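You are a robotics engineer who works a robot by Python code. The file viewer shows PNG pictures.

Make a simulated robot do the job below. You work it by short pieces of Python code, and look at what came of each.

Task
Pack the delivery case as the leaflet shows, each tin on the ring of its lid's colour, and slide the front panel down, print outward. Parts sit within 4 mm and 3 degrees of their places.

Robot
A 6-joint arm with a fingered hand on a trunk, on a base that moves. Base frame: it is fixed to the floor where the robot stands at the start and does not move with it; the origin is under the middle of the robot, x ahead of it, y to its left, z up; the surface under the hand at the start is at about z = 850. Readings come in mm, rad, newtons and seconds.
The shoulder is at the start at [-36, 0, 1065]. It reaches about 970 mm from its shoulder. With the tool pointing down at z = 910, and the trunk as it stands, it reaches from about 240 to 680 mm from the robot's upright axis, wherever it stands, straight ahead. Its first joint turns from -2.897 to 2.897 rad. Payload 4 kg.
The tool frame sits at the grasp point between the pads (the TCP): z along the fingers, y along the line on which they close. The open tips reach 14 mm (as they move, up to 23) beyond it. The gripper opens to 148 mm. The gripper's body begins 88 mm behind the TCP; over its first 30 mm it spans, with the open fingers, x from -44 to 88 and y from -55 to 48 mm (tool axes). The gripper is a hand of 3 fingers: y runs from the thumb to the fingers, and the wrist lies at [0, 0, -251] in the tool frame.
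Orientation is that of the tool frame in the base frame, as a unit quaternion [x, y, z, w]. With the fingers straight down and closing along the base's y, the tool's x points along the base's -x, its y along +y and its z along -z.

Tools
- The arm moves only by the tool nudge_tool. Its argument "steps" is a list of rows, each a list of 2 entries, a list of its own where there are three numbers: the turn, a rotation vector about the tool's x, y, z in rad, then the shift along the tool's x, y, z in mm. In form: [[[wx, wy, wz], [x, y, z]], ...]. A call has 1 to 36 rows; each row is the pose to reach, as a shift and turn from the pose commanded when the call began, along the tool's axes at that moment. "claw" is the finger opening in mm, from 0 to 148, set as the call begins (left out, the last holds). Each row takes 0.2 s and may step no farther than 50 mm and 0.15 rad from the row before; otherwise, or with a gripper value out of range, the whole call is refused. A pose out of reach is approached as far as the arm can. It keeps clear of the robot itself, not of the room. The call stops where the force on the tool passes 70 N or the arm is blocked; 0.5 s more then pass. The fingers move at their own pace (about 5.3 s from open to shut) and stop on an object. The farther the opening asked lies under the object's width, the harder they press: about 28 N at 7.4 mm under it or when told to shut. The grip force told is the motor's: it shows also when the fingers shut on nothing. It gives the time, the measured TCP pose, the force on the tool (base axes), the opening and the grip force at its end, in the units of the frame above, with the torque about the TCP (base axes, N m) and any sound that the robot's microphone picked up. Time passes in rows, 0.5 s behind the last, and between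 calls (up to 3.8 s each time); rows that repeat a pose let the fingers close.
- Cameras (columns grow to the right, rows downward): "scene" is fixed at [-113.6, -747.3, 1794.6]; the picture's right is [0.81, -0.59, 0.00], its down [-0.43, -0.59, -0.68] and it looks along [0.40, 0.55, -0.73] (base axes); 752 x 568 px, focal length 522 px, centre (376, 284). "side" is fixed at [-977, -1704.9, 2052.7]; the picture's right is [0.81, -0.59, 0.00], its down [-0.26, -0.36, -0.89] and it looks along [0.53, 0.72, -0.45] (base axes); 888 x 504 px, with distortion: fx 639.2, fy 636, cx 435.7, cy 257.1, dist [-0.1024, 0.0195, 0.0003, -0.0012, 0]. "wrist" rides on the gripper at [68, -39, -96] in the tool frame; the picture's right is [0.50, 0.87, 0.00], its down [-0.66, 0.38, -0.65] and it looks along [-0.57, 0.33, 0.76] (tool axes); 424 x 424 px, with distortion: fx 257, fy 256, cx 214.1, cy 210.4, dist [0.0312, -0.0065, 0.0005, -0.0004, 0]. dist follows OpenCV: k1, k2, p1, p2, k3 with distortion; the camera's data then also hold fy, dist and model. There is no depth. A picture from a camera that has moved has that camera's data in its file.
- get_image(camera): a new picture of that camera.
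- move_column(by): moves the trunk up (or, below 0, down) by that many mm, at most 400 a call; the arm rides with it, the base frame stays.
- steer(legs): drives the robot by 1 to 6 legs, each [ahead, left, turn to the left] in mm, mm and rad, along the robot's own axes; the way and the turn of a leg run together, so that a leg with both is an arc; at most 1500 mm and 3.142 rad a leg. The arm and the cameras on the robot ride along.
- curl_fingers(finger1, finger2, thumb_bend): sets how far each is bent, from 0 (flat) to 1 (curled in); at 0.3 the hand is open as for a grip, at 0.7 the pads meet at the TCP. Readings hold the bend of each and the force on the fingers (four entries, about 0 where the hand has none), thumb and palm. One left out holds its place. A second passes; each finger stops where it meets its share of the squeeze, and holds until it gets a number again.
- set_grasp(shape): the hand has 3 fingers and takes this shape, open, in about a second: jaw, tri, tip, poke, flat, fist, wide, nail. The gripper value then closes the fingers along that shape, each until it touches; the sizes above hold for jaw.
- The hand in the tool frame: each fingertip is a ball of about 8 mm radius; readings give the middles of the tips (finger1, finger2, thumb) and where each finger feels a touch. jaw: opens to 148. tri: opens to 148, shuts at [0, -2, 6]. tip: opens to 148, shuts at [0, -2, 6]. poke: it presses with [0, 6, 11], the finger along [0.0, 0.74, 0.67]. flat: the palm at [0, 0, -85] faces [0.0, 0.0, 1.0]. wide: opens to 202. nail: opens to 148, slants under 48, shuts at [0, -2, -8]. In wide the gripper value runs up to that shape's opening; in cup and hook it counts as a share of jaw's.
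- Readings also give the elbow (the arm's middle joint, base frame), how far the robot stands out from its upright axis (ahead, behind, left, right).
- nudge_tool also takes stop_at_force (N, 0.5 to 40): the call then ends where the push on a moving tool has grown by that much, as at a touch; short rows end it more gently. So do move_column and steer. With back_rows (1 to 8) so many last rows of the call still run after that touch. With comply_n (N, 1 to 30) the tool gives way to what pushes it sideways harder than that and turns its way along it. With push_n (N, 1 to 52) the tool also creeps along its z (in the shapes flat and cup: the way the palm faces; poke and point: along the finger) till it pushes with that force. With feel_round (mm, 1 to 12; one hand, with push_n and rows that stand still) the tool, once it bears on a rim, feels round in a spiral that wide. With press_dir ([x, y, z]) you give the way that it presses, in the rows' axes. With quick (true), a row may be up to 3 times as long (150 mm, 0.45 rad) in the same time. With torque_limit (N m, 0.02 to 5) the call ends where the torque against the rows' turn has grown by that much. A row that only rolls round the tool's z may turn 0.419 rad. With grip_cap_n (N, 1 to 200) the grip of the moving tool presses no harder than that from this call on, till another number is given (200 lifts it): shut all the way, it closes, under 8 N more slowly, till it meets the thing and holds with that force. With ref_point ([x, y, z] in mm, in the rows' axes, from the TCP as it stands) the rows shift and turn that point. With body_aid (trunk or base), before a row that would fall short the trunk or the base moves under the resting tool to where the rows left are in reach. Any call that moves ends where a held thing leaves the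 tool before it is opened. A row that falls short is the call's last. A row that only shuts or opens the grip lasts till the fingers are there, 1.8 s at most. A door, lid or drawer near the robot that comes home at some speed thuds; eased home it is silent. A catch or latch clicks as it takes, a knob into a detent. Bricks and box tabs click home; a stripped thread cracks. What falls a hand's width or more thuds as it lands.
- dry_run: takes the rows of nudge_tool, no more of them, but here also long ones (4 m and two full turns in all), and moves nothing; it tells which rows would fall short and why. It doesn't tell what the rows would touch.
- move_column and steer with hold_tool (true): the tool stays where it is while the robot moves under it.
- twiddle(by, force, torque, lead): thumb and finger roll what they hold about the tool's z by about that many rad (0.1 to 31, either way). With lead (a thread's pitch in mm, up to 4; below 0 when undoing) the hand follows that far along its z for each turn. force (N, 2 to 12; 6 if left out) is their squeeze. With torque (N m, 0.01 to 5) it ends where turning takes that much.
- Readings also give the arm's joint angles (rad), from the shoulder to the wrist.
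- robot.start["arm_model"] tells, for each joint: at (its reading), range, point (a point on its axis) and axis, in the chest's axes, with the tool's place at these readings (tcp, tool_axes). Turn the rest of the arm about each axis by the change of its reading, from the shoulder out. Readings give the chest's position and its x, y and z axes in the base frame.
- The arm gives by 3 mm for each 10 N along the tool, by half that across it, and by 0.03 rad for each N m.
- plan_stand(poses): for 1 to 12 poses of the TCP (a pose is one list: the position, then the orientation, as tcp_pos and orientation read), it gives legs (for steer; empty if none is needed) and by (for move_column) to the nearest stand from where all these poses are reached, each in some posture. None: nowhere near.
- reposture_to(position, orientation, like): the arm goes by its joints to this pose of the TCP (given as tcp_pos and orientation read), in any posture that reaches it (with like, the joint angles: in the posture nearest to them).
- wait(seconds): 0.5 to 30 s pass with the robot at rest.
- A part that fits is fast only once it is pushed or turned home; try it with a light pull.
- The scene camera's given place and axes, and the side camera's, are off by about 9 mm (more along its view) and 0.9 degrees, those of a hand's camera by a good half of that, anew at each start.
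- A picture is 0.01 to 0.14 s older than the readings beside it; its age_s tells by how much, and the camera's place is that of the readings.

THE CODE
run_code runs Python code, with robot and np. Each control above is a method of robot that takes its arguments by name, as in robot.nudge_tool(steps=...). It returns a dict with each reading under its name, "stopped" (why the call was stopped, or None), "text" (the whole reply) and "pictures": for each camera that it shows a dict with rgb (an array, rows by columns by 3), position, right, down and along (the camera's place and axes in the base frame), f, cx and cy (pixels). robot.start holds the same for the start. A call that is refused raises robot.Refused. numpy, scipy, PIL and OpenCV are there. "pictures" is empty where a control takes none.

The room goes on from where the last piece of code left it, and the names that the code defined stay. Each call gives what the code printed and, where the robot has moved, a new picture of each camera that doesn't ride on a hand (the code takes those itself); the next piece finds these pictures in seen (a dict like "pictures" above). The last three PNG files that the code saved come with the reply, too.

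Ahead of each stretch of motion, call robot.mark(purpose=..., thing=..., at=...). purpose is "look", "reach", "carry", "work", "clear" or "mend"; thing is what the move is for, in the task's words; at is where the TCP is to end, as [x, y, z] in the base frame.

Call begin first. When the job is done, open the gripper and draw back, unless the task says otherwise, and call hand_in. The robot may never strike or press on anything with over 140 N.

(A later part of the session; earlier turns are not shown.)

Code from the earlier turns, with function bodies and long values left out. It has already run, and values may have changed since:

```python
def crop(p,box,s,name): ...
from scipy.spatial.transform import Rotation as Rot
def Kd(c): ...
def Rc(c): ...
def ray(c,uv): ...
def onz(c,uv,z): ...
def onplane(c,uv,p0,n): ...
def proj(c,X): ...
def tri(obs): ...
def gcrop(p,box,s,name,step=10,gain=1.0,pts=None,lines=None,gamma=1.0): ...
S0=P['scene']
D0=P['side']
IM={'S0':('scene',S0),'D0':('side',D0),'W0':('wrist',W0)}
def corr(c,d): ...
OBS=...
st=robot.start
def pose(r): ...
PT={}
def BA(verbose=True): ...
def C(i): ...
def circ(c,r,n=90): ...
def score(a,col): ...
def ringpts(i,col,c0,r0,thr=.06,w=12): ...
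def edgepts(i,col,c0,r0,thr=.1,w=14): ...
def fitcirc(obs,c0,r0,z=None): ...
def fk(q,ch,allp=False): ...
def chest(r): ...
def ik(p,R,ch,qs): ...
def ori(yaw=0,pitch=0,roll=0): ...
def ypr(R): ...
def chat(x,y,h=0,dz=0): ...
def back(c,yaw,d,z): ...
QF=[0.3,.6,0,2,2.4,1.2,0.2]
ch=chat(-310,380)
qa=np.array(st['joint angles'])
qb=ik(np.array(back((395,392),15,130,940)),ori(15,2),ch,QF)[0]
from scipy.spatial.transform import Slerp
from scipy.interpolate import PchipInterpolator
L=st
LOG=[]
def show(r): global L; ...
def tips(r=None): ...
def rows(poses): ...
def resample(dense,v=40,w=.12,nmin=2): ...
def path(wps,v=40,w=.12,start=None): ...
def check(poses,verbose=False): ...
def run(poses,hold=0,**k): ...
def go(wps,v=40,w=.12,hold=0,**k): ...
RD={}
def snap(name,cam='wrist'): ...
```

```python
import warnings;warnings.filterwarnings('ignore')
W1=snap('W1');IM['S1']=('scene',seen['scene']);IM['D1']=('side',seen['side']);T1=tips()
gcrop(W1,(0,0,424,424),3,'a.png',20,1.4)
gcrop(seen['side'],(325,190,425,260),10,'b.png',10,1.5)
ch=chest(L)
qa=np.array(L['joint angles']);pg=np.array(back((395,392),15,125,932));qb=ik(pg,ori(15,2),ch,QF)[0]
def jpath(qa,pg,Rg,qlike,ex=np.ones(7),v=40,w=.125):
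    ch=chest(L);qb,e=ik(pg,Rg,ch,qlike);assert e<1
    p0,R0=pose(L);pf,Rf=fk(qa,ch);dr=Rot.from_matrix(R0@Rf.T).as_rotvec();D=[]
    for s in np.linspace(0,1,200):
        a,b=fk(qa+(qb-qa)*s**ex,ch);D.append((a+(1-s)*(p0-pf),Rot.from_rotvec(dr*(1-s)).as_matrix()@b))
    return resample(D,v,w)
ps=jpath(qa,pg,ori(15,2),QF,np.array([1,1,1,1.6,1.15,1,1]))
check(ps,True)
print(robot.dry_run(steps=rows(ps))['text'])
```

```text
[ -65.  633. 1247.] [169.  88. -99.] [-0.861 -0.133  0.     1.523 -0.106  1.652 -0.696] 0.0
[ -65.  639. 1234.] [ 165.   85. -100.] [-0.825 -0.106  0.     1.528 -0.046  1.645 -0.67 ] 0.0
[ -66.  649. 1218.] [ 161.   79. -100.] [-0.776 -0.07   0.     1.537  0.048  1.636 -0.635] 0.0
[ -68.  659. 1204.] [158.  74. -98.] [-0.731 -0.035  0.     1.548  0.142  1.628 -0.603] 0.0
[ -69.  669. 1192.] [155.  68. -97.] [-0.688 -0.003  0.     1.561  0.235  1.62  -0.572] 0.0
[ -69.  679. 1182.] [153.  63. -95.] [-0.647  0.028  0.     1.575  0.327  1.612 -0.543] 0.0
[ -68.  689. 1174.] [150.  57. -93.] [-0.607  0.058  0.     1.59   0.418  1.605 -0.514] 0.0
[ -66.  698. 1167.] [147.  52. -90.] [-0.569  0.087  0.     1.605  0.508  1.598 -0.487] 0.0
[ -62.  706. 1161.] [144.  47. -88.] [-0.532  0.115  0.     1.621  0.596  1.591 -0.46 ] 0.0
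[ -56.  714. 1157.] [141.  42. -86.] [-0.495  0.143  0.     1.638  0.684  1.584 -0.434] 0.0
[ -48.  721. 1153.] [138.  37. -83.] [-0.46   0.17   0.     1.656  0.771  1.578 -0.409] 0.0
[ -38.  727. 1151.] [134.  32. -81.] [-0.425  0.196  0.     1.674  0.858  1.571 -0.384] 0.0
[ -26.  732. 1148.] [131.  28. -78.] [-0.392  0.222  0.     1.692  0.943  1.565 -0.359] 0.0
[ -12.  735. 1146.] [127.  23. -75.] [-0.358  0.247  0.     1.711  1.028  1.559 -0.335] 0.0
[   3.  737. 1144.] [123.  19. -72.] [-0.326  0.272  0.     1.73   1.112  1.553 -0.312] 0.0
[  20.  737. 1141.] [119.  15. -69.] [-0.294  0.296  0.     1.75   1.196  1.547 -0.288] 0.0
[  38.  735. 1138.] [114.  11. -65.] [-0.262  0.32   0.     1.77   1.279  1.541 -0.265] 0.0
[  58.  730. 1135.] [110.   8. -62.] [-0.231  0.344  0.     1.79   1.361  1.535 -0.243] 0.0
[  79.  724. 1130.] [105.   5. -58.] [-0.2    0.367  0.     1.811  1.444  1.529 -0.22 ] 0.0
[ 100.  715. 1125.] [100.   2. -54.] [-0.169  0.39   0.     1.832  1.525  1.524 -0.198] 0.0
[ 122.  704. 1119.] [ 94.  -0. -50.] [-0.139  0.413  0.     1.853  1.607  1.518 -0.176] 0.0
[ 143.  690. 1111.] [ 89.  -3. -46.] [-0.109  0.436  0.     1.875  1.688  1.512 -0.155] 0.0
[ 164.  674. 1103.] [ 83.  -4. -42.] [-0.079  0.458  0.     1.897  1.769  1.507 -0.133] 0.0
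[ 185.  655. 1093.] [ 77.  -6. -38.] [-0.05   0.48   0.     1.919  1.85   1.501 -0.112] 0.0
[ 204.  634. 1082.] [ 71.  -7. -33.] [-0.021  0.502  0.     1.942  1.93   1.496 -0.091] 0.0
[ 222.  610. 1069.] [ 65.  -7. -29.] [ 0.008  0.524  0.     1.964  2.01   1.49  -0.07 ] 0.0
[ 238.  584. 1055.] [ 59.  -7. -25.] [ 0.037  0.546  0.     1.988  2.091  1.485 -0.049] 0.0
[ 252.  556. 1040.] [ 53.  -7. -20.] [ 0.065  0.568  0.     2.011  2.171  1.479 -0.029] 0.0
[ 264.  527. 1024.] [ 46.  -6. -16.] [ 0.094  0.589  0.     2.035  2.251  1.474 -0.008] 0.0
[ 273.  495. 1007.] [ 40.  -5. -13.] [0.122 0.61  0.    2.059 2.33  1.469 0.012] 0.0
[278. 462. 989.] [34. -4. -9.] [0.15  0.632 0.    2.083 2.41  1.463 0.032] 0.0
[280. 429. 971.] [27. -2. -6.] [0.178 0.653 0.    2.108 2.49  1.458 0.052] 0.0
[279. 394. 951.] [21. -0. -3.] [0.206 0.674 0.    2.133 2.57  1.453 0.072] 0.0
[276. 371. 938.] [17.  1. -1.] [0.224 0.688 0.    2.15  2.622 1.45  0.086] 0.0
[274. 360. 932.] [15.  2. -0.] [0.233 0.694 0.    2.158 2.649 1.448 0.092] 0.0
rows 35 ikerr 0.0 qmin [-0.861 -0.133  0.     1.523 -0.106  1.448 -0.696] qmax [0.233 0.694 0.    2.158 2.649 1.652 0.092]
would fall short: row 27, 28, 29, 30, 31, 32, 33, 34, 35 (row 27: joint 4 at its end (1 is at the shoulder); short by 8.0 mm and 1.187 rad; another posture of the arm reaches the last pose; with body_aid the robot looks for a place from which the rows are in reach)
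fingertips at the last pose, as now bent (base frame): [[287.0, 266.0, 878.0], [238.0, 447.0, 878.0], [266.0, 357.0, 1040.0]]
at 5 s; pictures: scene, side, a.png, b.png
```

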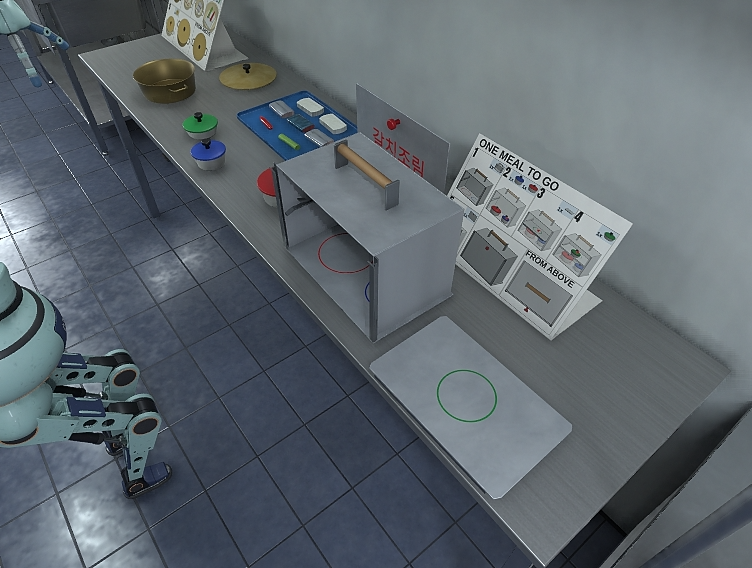

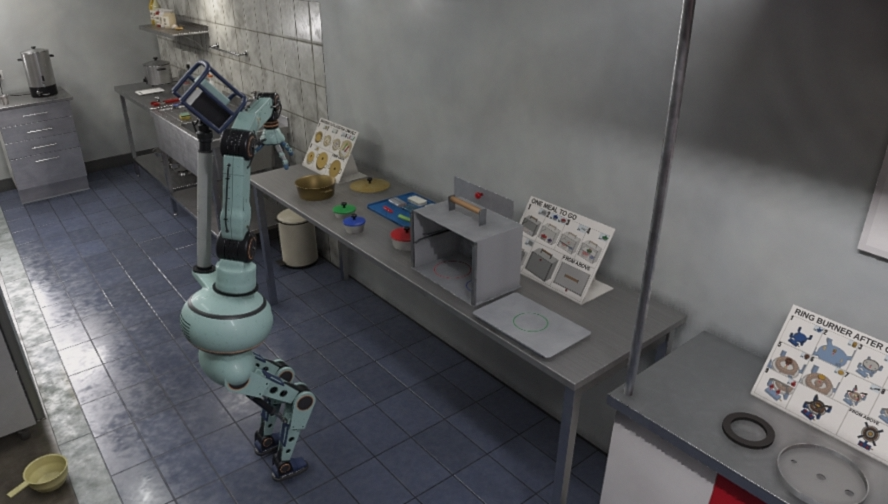

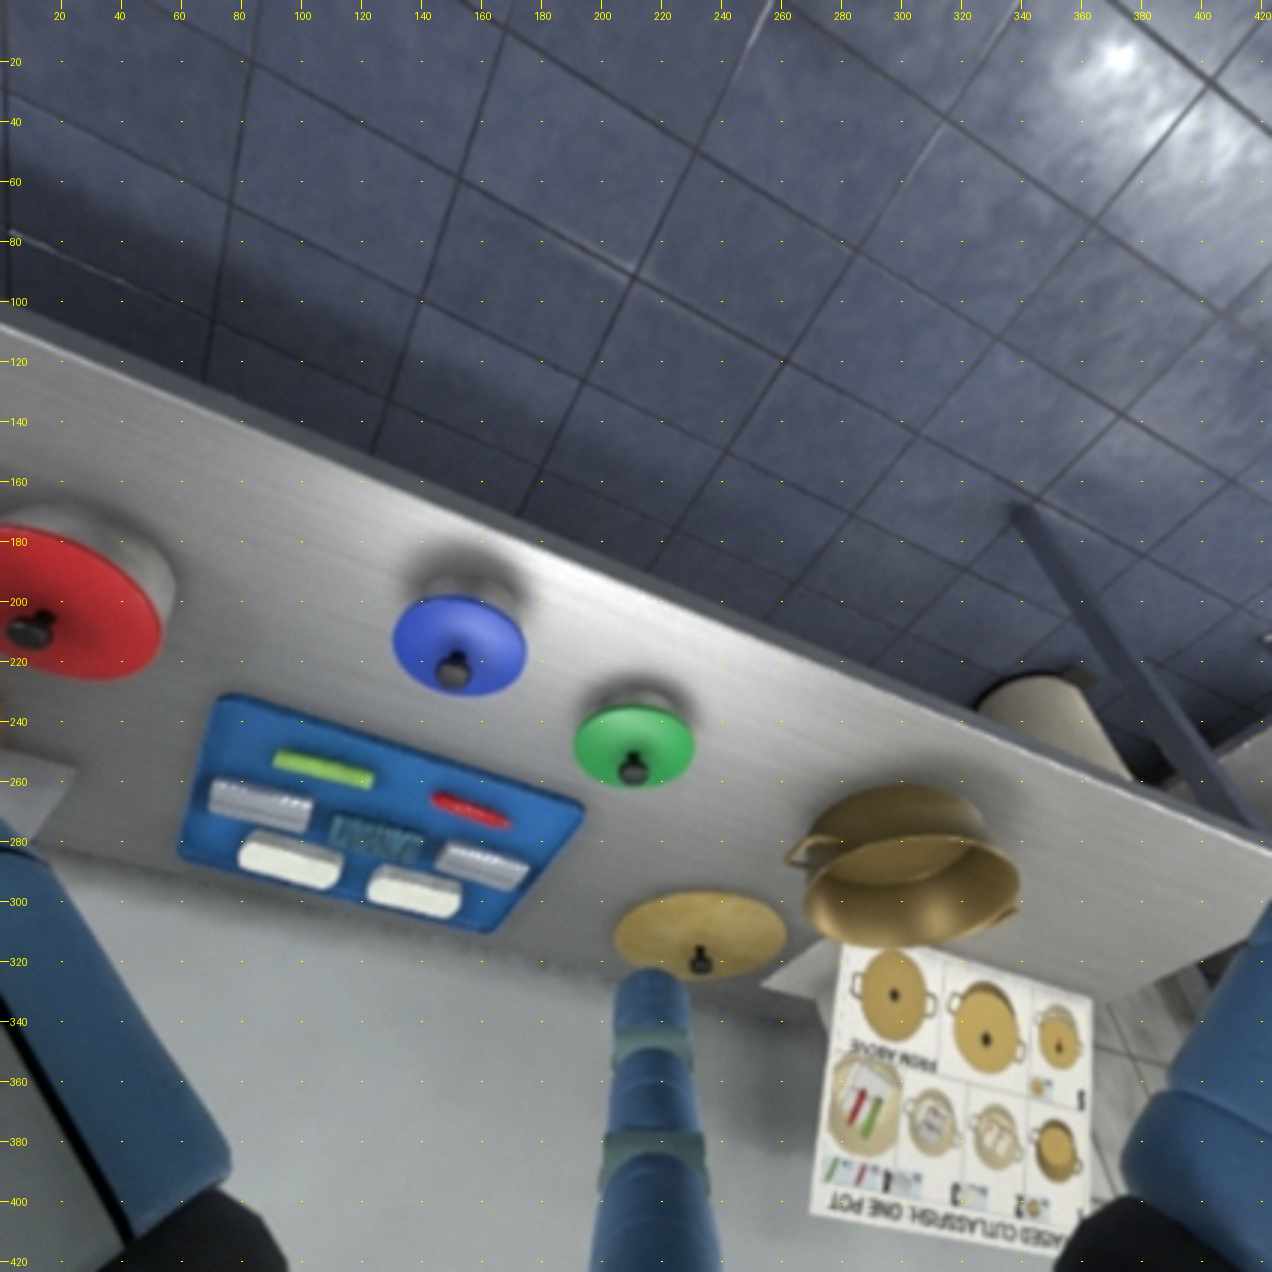

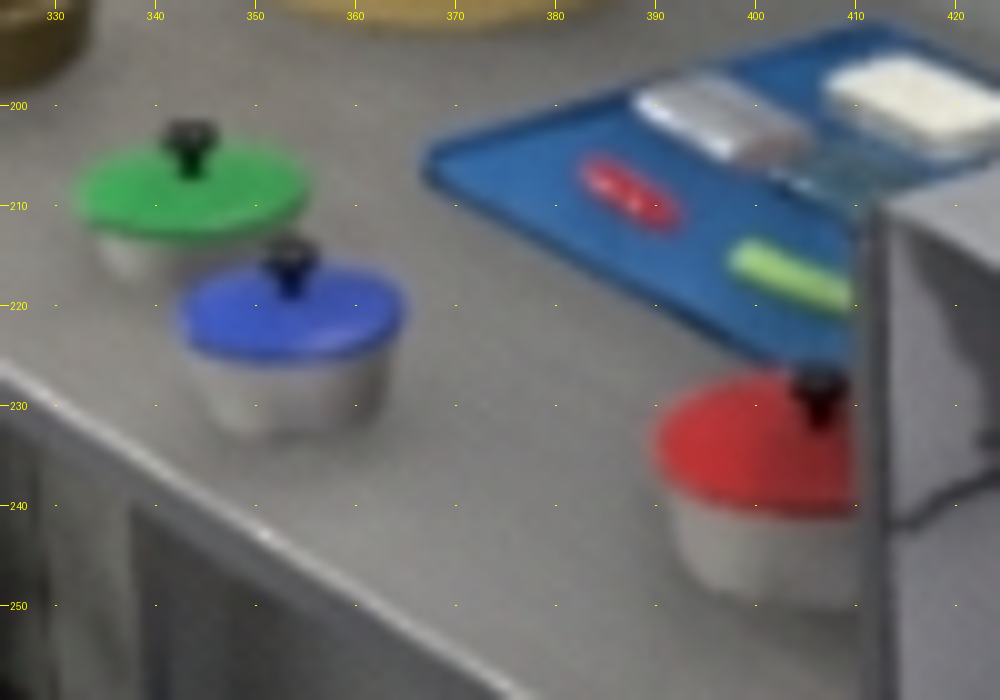

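```python
rw=rows(ps)
for r_ in rw[22:30]: print(np.round(r_[0],2),np.round(r_[1]))
for n in (24,26,27,28): print(n,robot.dry_run(steps=rw[:n])['text'])
print('single',robot.dry_run(steps=rw[-1:])['text'])
print('sparse',robot.dry_run(steps=rw[4::5])['text'])
ps2=jpath(qa,pg,ori(15,2),QF)
print(len(ps2),robot.dry_run(steps=rows(ps2)[:36])['text'])
print(robot.dry_run(steps=rw[:26]))
```

```text
[-0.85  1.86  1.81] [-231.   43.  150.]
[-0.91  1.93  1.89] [-251.   24.  160.]
[-0.98  2.    1.97] [-271.    3.  172.]
[-1.06  2.07  2.05] [-289.  -21.  184.]
[ 1.08 -2.03 -2.02] [-305.  -47.  198.]
[ 1.08 -1.93 -1.94] [-319.  -75.  213.]
[ 1.07 -1.84 -1.85] [-330. -104.  229.]
[ 1.07 -1.74 -1.77] [-338. -136.  246.]
24 every row is in reach
fingertips at the last pose, as now bent (base frame): [[288.0, 620.0, 1106.0], [145.0, 663.0, 992.0], [117.0, 649.0, 1176.0]]
26 every row is in reach
fingertips at the last pose, as now bent (base frame): [[317.0, 555.0, 1066.0], [172.0, 634.0, 975.0], [165.0, 610.0, 1161.0]]
27 would fall short: row 27 (row 27: joint 4 at its end (1 is at the shoulder); short by 8.0 mm and 1.187 rad; another posture of the arm reaches the last pose; with body_aid the robot looks for a place from which the rows are in reach)
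fingertips at the last pose, as now bent (base frame): [[327.0, 520.0, 1044.0], [186.0, 617.0, 966.0], [188.0, 586.0, 1151.0]]
28 would fall short: row 27, 28 (row 27: joint 4 at its end (1 is at the shoulder); short by 8.0 mm and 1.187 rad; another posture of the arm reaches the last pose; with body_aid the robot looks for a place from which the rows are in reach)
fingertips at the last pose, as now bent (base frame): [[333.0, 484.0, 1021.0], [198.0, 598.0, 956.0], [208.0, 560.0, 1139.0]]
single would fall short: row 1 (row 1: joint 4 at its end (1 is at the shoulder); short by 133.0 mm and 0.559 rad; another posture of the arm reaches the last pose; with body_aid the robot looks for a place from which the rows are in reach)
fingertips at the last pose, as now bent (base frame): [[287.0, 266.0, 878.0], [238.0, 447.0, 878.0], [266.0, 357.0, 1040.0]]
sparse would fall short: row 6, 7 (row 6: joint 5 at its end (1 is at the shoulder); short by 122.0 mm and 4.014 rad; another posture of the arm reaches the last pose; with body_aid the robot looks for a place from which the rows are in reach)
fingertips at the last pose, as now bent (base frame): [[287.0, 266.0, 878.0], [238.0, 447.0, 878.0], [266.0, 357.0, 1040.0]]
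36 would fall short: row 28, 29, 30, 31, 32, 33, 34, 35, 36 (row 28: joint 4 at its end (1 is at the shoulder); short by 8.0 mm and 1.152 rad; another posture of the arm reaches the last pose; with body_aid the robot looks for a place from which the rows are in reach)
fingertips at the last pose, as now bent (base frame): [[287.0, 266.0, 878.0], [238.0, 447.0, 878.0], [266.0, 357.0, 1040.0]]
{'stopped': None, 'text': 'every row is in reach\nfingertips at the last pose, as now bent (base frame): [[317.0, 555.0, 1066.0], [172.0, 634.0, 975.0], [165.0, 610.0, 1161.0]]', 'every row is in reach': '', 'fingertips at the last pose, as now bent (base frame)': [[317.0, 555.0, 1066.0], [172.0, 634.0, 975.0], [165.0, 610.0, 1161.0]], 'pictures': {}}
at 5 s; pictures: scene, side
```

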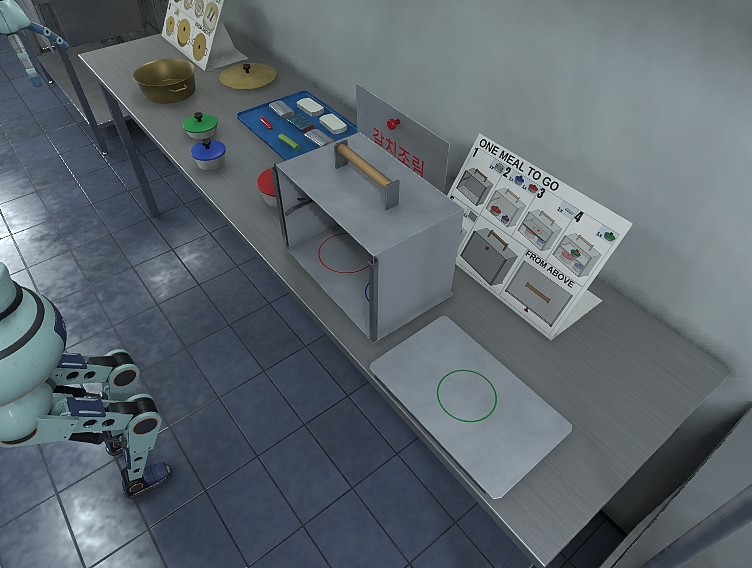

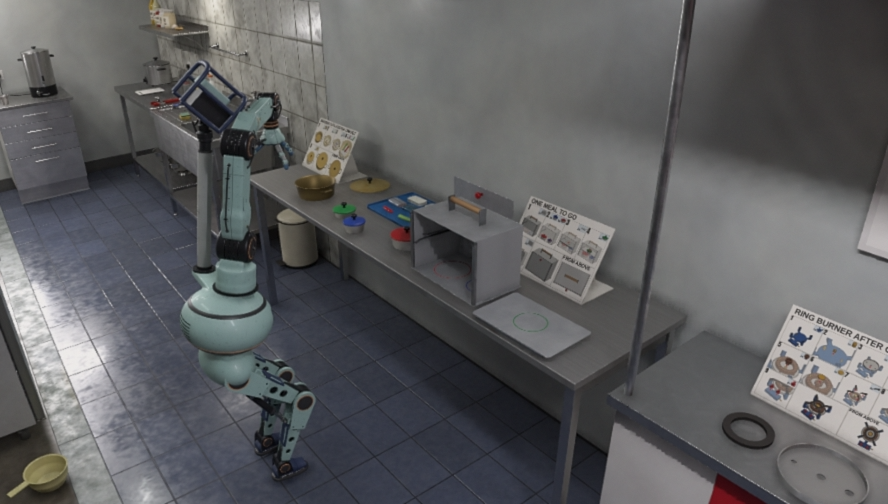

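```python
def rows(poses):
    p,R=pose(L);out=[];last=np.zeros(3)
    for a,b in poses:
        v=Rot.from_matrix(R.T@b).as_rotvec();n=np.linalg.norm(v)
        if n>1e-6:
            v2=v*(n-2*np.pi)/n
            if np.linalg.norm(v2-last)<np.linalg.norm(v-last): v=v2
        last=v;out.append([v.tolist(),(R.T@(np.array(a)-p)).tolist()])
    return out
print(robot.dry_run(steps=rows(ps))['text'])
rw=np.array(rows(ps));print(np.linalg.norm(np.diff(rw[:,0],axis=0),axis=1).max())
OBS['redknob']['W1']=(8.6,211);OBS['blueknob']['W1']=(150.4,224.6);OBS['greenknob']['W1']=(210.8,257.6);OBS['blueknob']['D0']=(353.5,214.3)
OBS['white1']['W1']=(137.4,298.3);OBS['white2']['W1']=(96,287.3);OBS['chili']['W1']=(156.8,269.5);OBS['leek']['W1']=(107.3,256)
OBS['potknob']={'W1':(233.3,321.3),'S1':(246.5,65.3),'D1':(369.5,179.3)}
del OBS['potknob']
BA()
def tinlines(c,xy,h,rb,rt,rl,hk):
    return [proj(c,circ((xy[0],xy[1],z),r)) for z,r in [(850,rb),(850+h,rl),(850+hk,12)]]
gcrop(W1,(0,155,70,235),12,'a.png',10,1.4,lines=tinlines(C('W1'),PT['redknob'],55,58,66,70,85))
gcrop(W1,(120,180,240,270),10,'b.png',10,1.4,lines=tinlines(C('W1'),PT['blueknob'],48,42,48,52,76)+tinlines(C('W1'),PT['greenknob'],40,44,50,54,66))
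```

```text
every row is in reach
fingertips at the last pose, as now bent (base frame): [[287.0, 266.0, 878.0], [238.0, 447.0, 878.0], [266.0, 357.0, 1040.0]]
0.14608748960436607
panelTL [ 666.6  411.3 1107. ] {'S0': [0.1, 0.2], 'D0': [-0.2, -0.1], 'W0': [0.0, 0.1]}
panelTR [ 682.    38.3 1103.7] {'S0': [-0.0, 0.0], 'D0': [0.1, -0.0]}
pknob [ 644.6  221.4 1078.1] {'S0': [0.1, -0.1], 'D0': [-0.2, 0.2], 'W0': [-0.0, 0.0]}
roofBL [ 529.4  193.9 1110.4] {'S0': [0.1, -0.4], 'W0': [0.0, -0.2]}
roofFL [ 296.3  188.2 1109. ] {'S0': [0.1, 0.1], 'D0': [0.4, -0.7], 'W0': [0.1, -0.1]}
roofFR [ 305.3 -176.4 1109.5] {'S0': [0.1, 0.0], 'D0': [-0.2, -0.0]}
roofBR [ 540.5 -167.8 1105.4] {'S0': [0.0, -0.0], 'D0': [-0.1, 0.0]}
baseFR [ 301.6 -185.6  851.8] {'S0': [0.1, -0.1], 'D0': [-0.2, 0.4]}
baseBR [ 540.7 -179.4  851.8] {'S0': [-0.1, 0.0], 'D0': [0.1, -0.1]}
hR_bot [ 399.9  -85.5 1113.4] {'S0': [0.2, 0.0], 'D0': [-0.3, -0.0]}
hL_bot [ 395.4   94.6 1112.9] {'S0': [0.0, 0.0], 'D0': [-0.1, -0.0]}
blueknob [292.1 667.7 925.9] {'S0': [-0.2, -0.0], 'D0': [-0.2, 0.1], 'W0': [-0.2, -0.1], 'W1': [-0.0, 0.2]}
greenknob [341.8 854.3 912. ] {'S0': [-0.1, 0.4], 'D0': [-0.0, 0.1], 'W1': [-0.0, 0.4]}
redknob [399.4 393.9 931.6] {'D0': [0.2, 0.3], 'W0': [0.2, 0.0], 'W1': [-0.1, 0.1]}
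white1 [711.9 771.  870.4] {'S0': [-0.1, 0.1], 'D0': [-0.1, 0.0], 'W0': [-0.2, -0.1], 'W1': [0.1, 0.2]}
white2 [716.4 630.  869.7] {'S0': [0.1, 0.0], 'W0': [0.2, -0.3], 'W1': [-0.0, 0.3]}
chili [536.4 769.3 859. ] {'S0': [0.1, 0.1], 'D0': [0.1, -0.1], 'W0': [0.2, 0.0], 'W1': [-0.0, -0.0]}
leek [539.7 617.6 864.6] {'S0': [0.1, -0.3], 'W0': [-0.1, -0.2], 'W1': [0.0, -0.1]}
gring [ 364.4 -414.5  879.9] {'S0': [-0.0, 0.0], 'D0': [0.1, -0.0]}
leafTR [ 778.2 -401.9 1114.4] {'S0': [0.0, -0.0], 'D0': [-0.0, 0.0]}
leafTL [ 758.3   18.7 1114.8] {'S0': [0.1, -0.0], 'D0': [-0.1, 0.0]}
leafBR [ 629.5 -409.5  851.5] {'S0': [0.1, -0.1], 'D0': [-0.1, 0.3]}
leafFoot [ 821.3 -400.2  851.5] {'S0': [-0.1, -0.1], 'D0': [0.2, 0.2]}
shFR [ 272.4 -594.   874.1] {'S0': [-0.3, 0.0], 'D0': [0.5, -0.1]}
shBR [ 482.4 -581.6  877.6] {'S0': [0.0, -0.0], 'D0': [-0.0, 0.0]}
shBL [ 461.6 -231.1  877.1] {'S0': [-0.2, 0.0], 'D0': [0.3, -0.0]}
shFL [ 251.9 -241.6  872.3] {'S0': [0.0, 0.0], 'D0': [-0.1, -0.0]}
th0 [ 245.9  161.4 1246.9] {'S0': [0.0, 0.3], 'D0': [0.0, -0.6]}
f10 [ 174.7  284.7 1246.8] {'S0': [-0.0, -0.1]}
f20 [ 317.7  286.5 1247. ] {'S0': [-0.2, -0.0], 'W0': [-0.1, -0.0]}
{'scene': [0.0045, -0.0087, 0.0097, 2.372, 0.8773, 10.4674], 'side': [0.0036, 0.0016, -0.0012, 3.5049, -2.1212, -9.7733], 'wrist': [0.0065, 0.0054, 0.0051, -1.1697, -4.312, -0.0789]} 14.817071894480184
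at 5 s; pictures: scene, side, a.png, b.png
```

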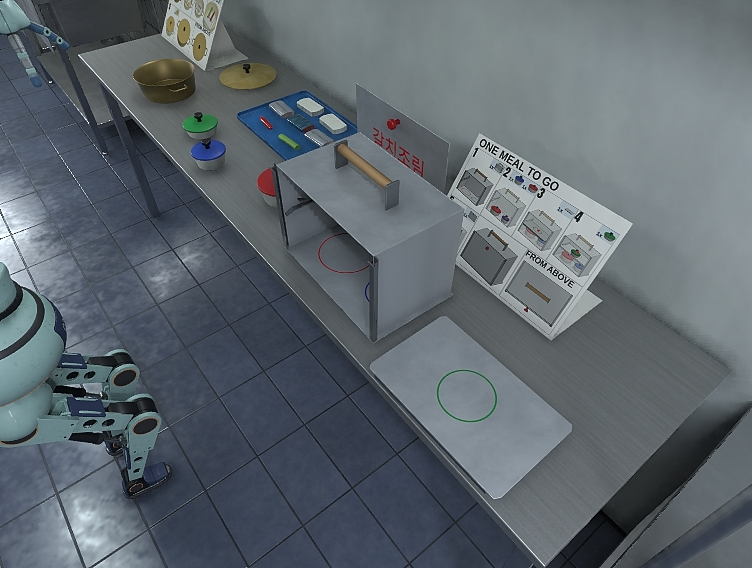

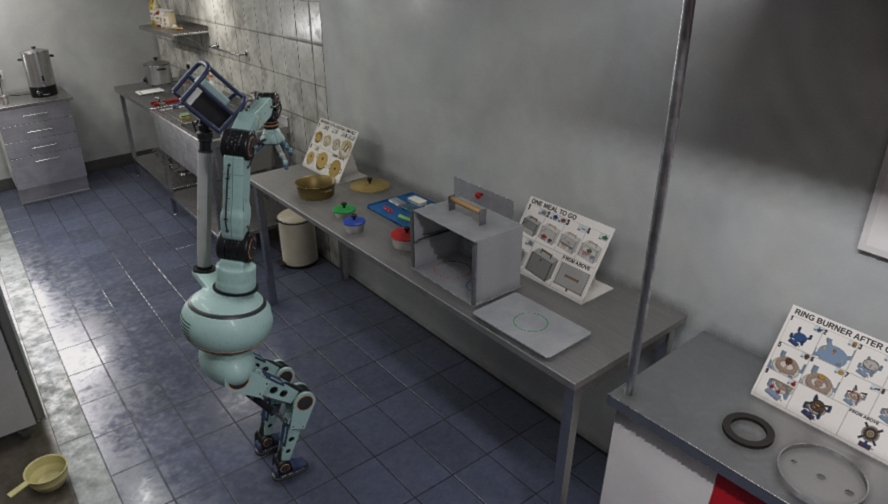

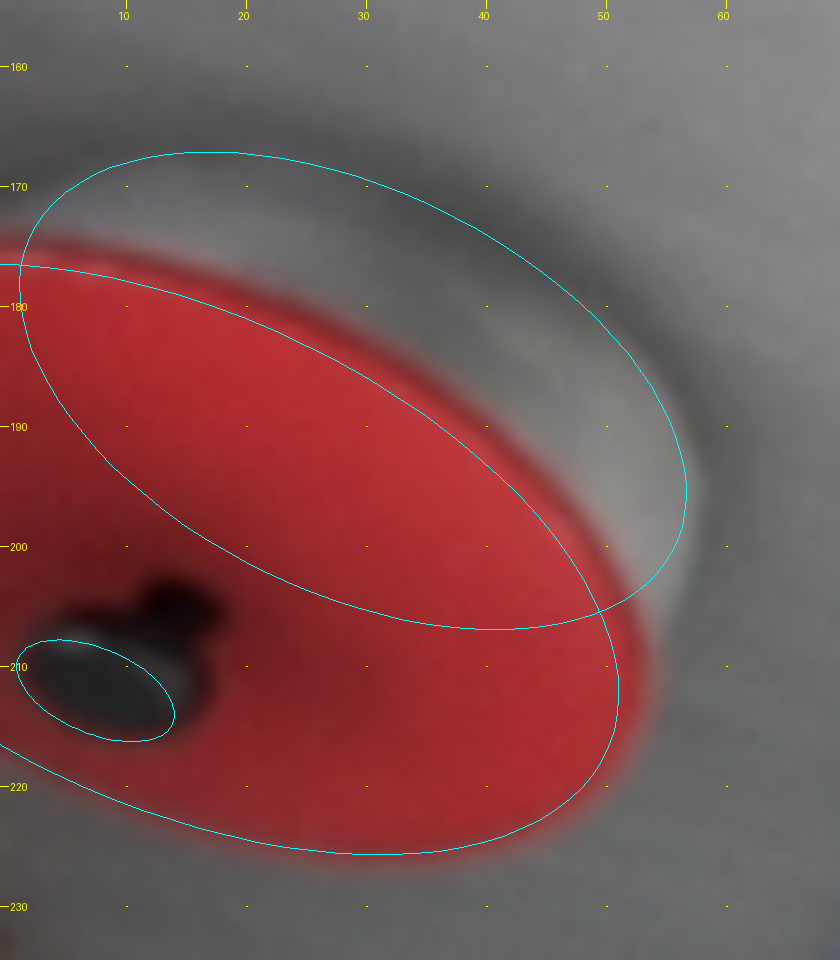

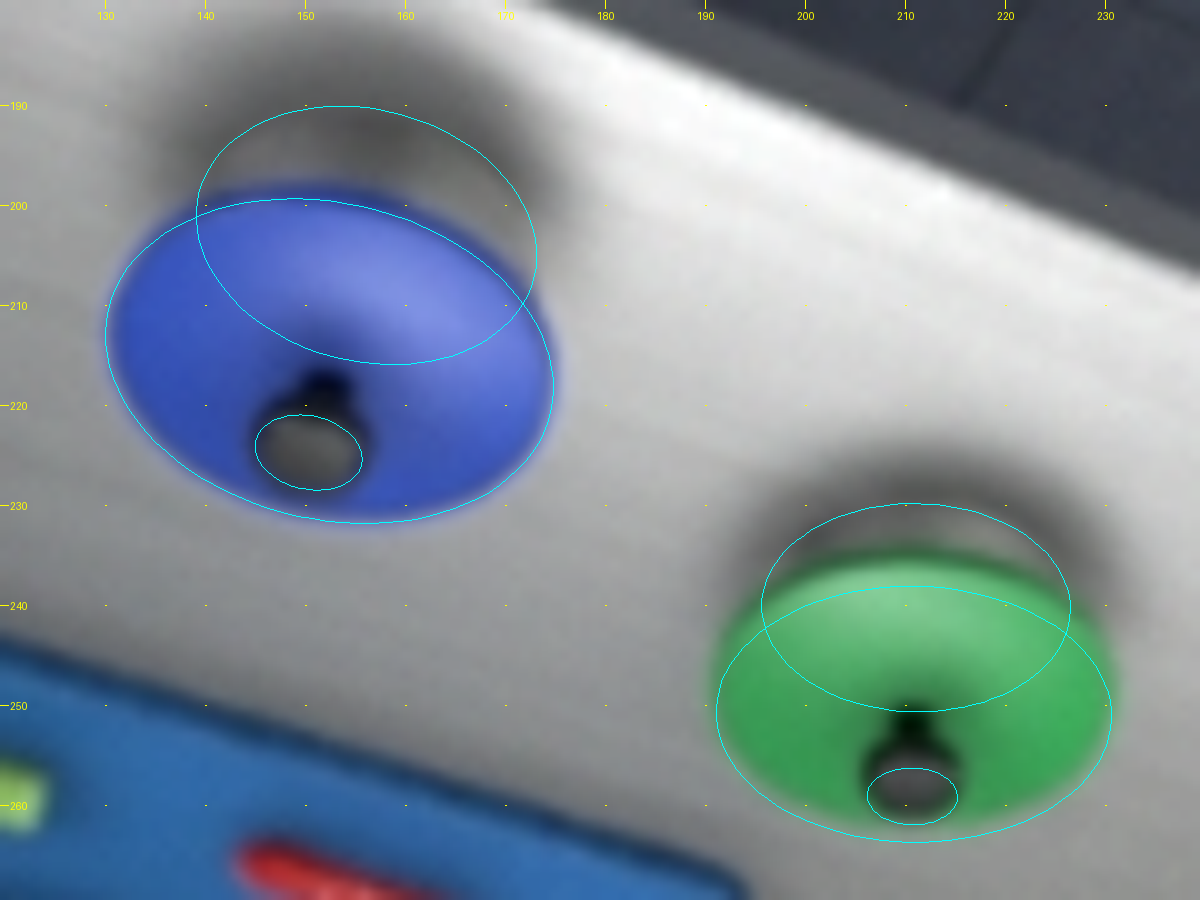

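```python
run(ps,claw=168)
W2=snap('W2');T2=tips();print(T2)
gcrop(W2,(0,0,424,424),3,'a.png',20,1.3,lines=tinlines(C('W2'),PT['redknob'],52,58,66,71,82))
```

```text
t 12.7 stop None p [276.5 359.8 931.9] ypr [15.11  2.04 -0.13] F [0.0, -0.4, 0.3] T [0.0, 0.02, 0.02]
 gap 166.8 ff 0.0 wide bend [0.22, 0.22, 0.18] forces [0.0, 0.0, 0.1, 0.0, 0.0, 0.0] tips [[80.0, 45.6, -0.4], [-79.9, 46.2, 0.4], [0.3, -92.3, -0.1]]
 q [0.23, 0.696, 0.0, 2.152, 2.649, 1.447, 0.093] base [-309.1, 388.4, 0.004] chest [-374.8, 386.6, 1069.8]
  {"joints allow a turn about the tool's z of": [2.793, -2.967]}
[[ 295.431  281.937  886.53 ]
 [ 254.496  436.508  885.528]
 [ 279.598  360.549 1024.146]]
at 13 s; pictures: scene, side, a.png
```

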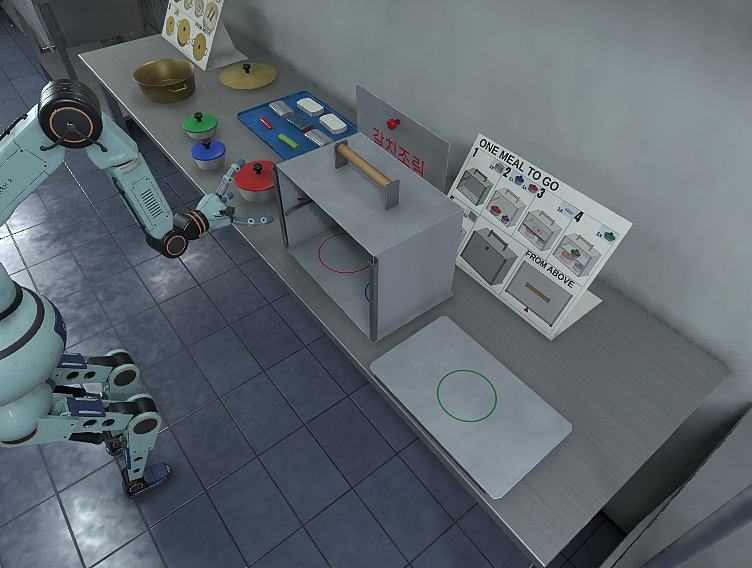

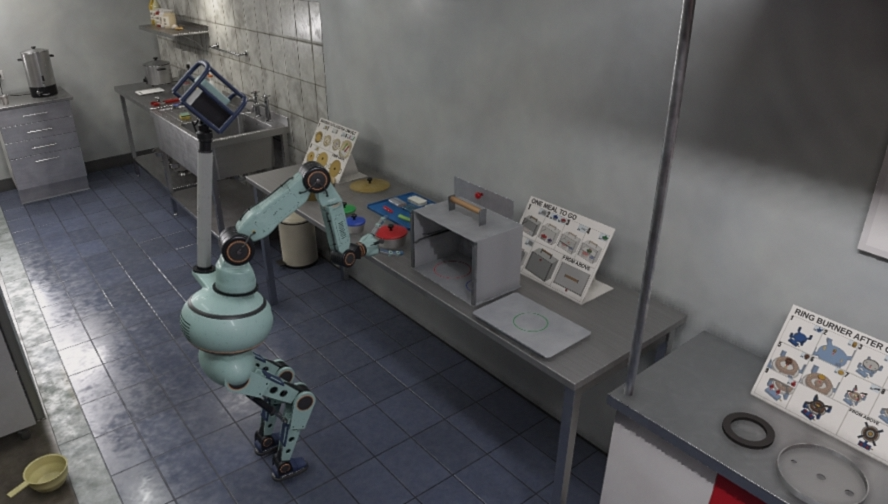

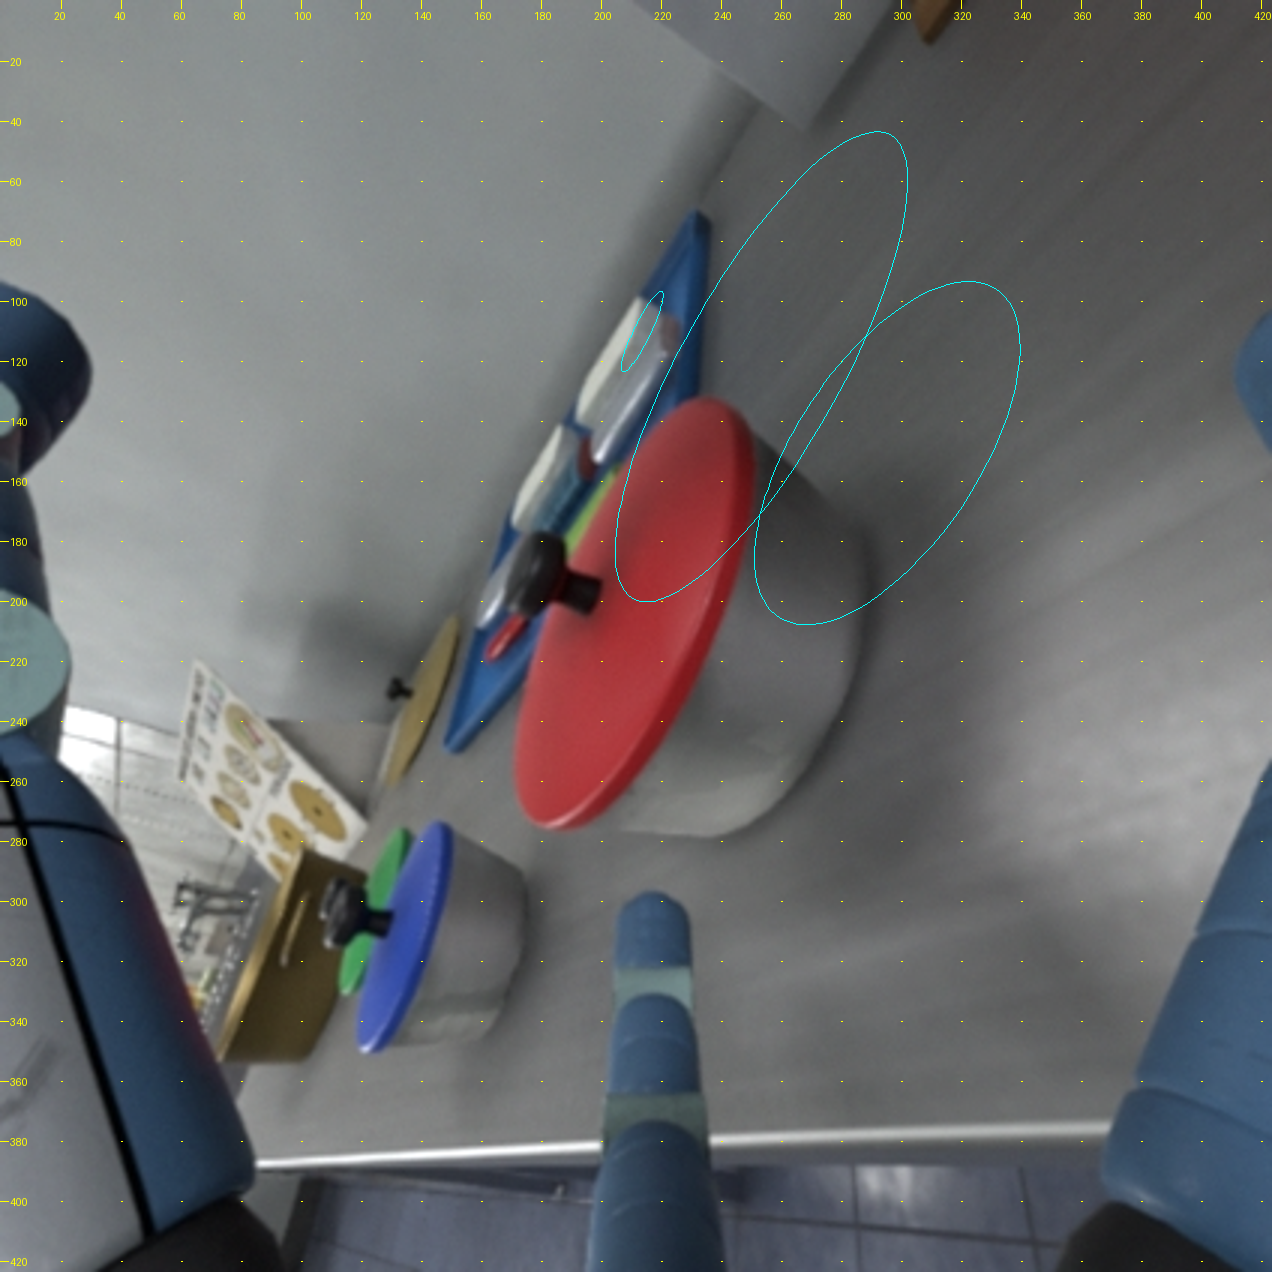

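```python
print(L['text'])
IM['S2']=('scene',seen['scene']);IM['D2']=('side',seen['side'])
d=np.abs(seen['scene']['rgb'].astype(int)-IM['S1'][1]['rgb'].astype(int)).astype(np.uint8)
gcrop(d,(130,40,650,520),2,'a.png',20,3)
gcrop(seen['scene'],(170,100,310,240),8,'b.png',10,1.3)
gcrop(W2,(90,110,310,360),5,'c.png',10,1.6)
tp=np.array(L['fingertips'])
for a,b in ps[24:]:
    X=a+tp@b.T;print(np.round(X[0]),round(np.hypot(X[0,0]-399,X[0,1]-393)),np.round(X[1]))
```

```text
t: 12.7
tcp_pos: [276.5, 359.8, 931.9]
orientation: [0.572, -0.437, 0.423, -0.551]
wrist_force: [0.0, -0.4, 0.3]
wrist_torque: [0.0, 0.02, 0.02]
finger_gap: 166.8
finger_force: 0.0
shape: wide
bend: [0.22, 0.22, 0.18]
finger forces: [0.0, 0.0, 0.1, 0.0, 0.0, 0.0]
fingertips: [[80.0, 45.6, -0.4], [-79.9, 46.2, 0.4], [0.3, -92.3, -0.1]]
joint angles: [0.23, 0.696, 0.0, 2.152, 2.649, 1.447, 0.093]
elbow: [-45.9, 322.4, 1276.5]
joints allow a turn about the tool's z of: [2.793, -2.967]
trunk travel left (down, up): [-217.0, 100.0]
robot x, y, heading: [-309.1, 388.4, 0.004]
stands out: [614.0, 305.0, 344.0, 260.0]
chest position: [-374.8, 386.6, 1069.8]
chest axes: [[0.9851, 0.0032, -0.1722], [-0.0032, 1.0, 0.0], [0.1722, 0.0006, 0.9851]]
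[ 291.  603. 1087.] 236 [ 168.  656. 1000.]
[ 306.  571. 1068.] 201 [183. 639. 991.]
[ 317.  537. 1047.] 166 [198. 620. 981.]
[ 325.  502. 1026.] 132 [211. 599. 970.]
[ 330.  466. 1003.] 100 [223. 576. 958.]
[331. 429. 980.] 77 [234. 551. 945.]
[327. 392. 957.] 72 [242. 524. 931.]
[320. 354. 933.] 88 [248. 496. 917.]
[308. 317. 910.] 118 [252. 467. 902.]
[299. 294. 894.] 141 [252. 447. 891.]
[293. 282. 886.] 154 [252. 437. 886.]
at 13 s; pictures: a.png, b.png, c.png
```

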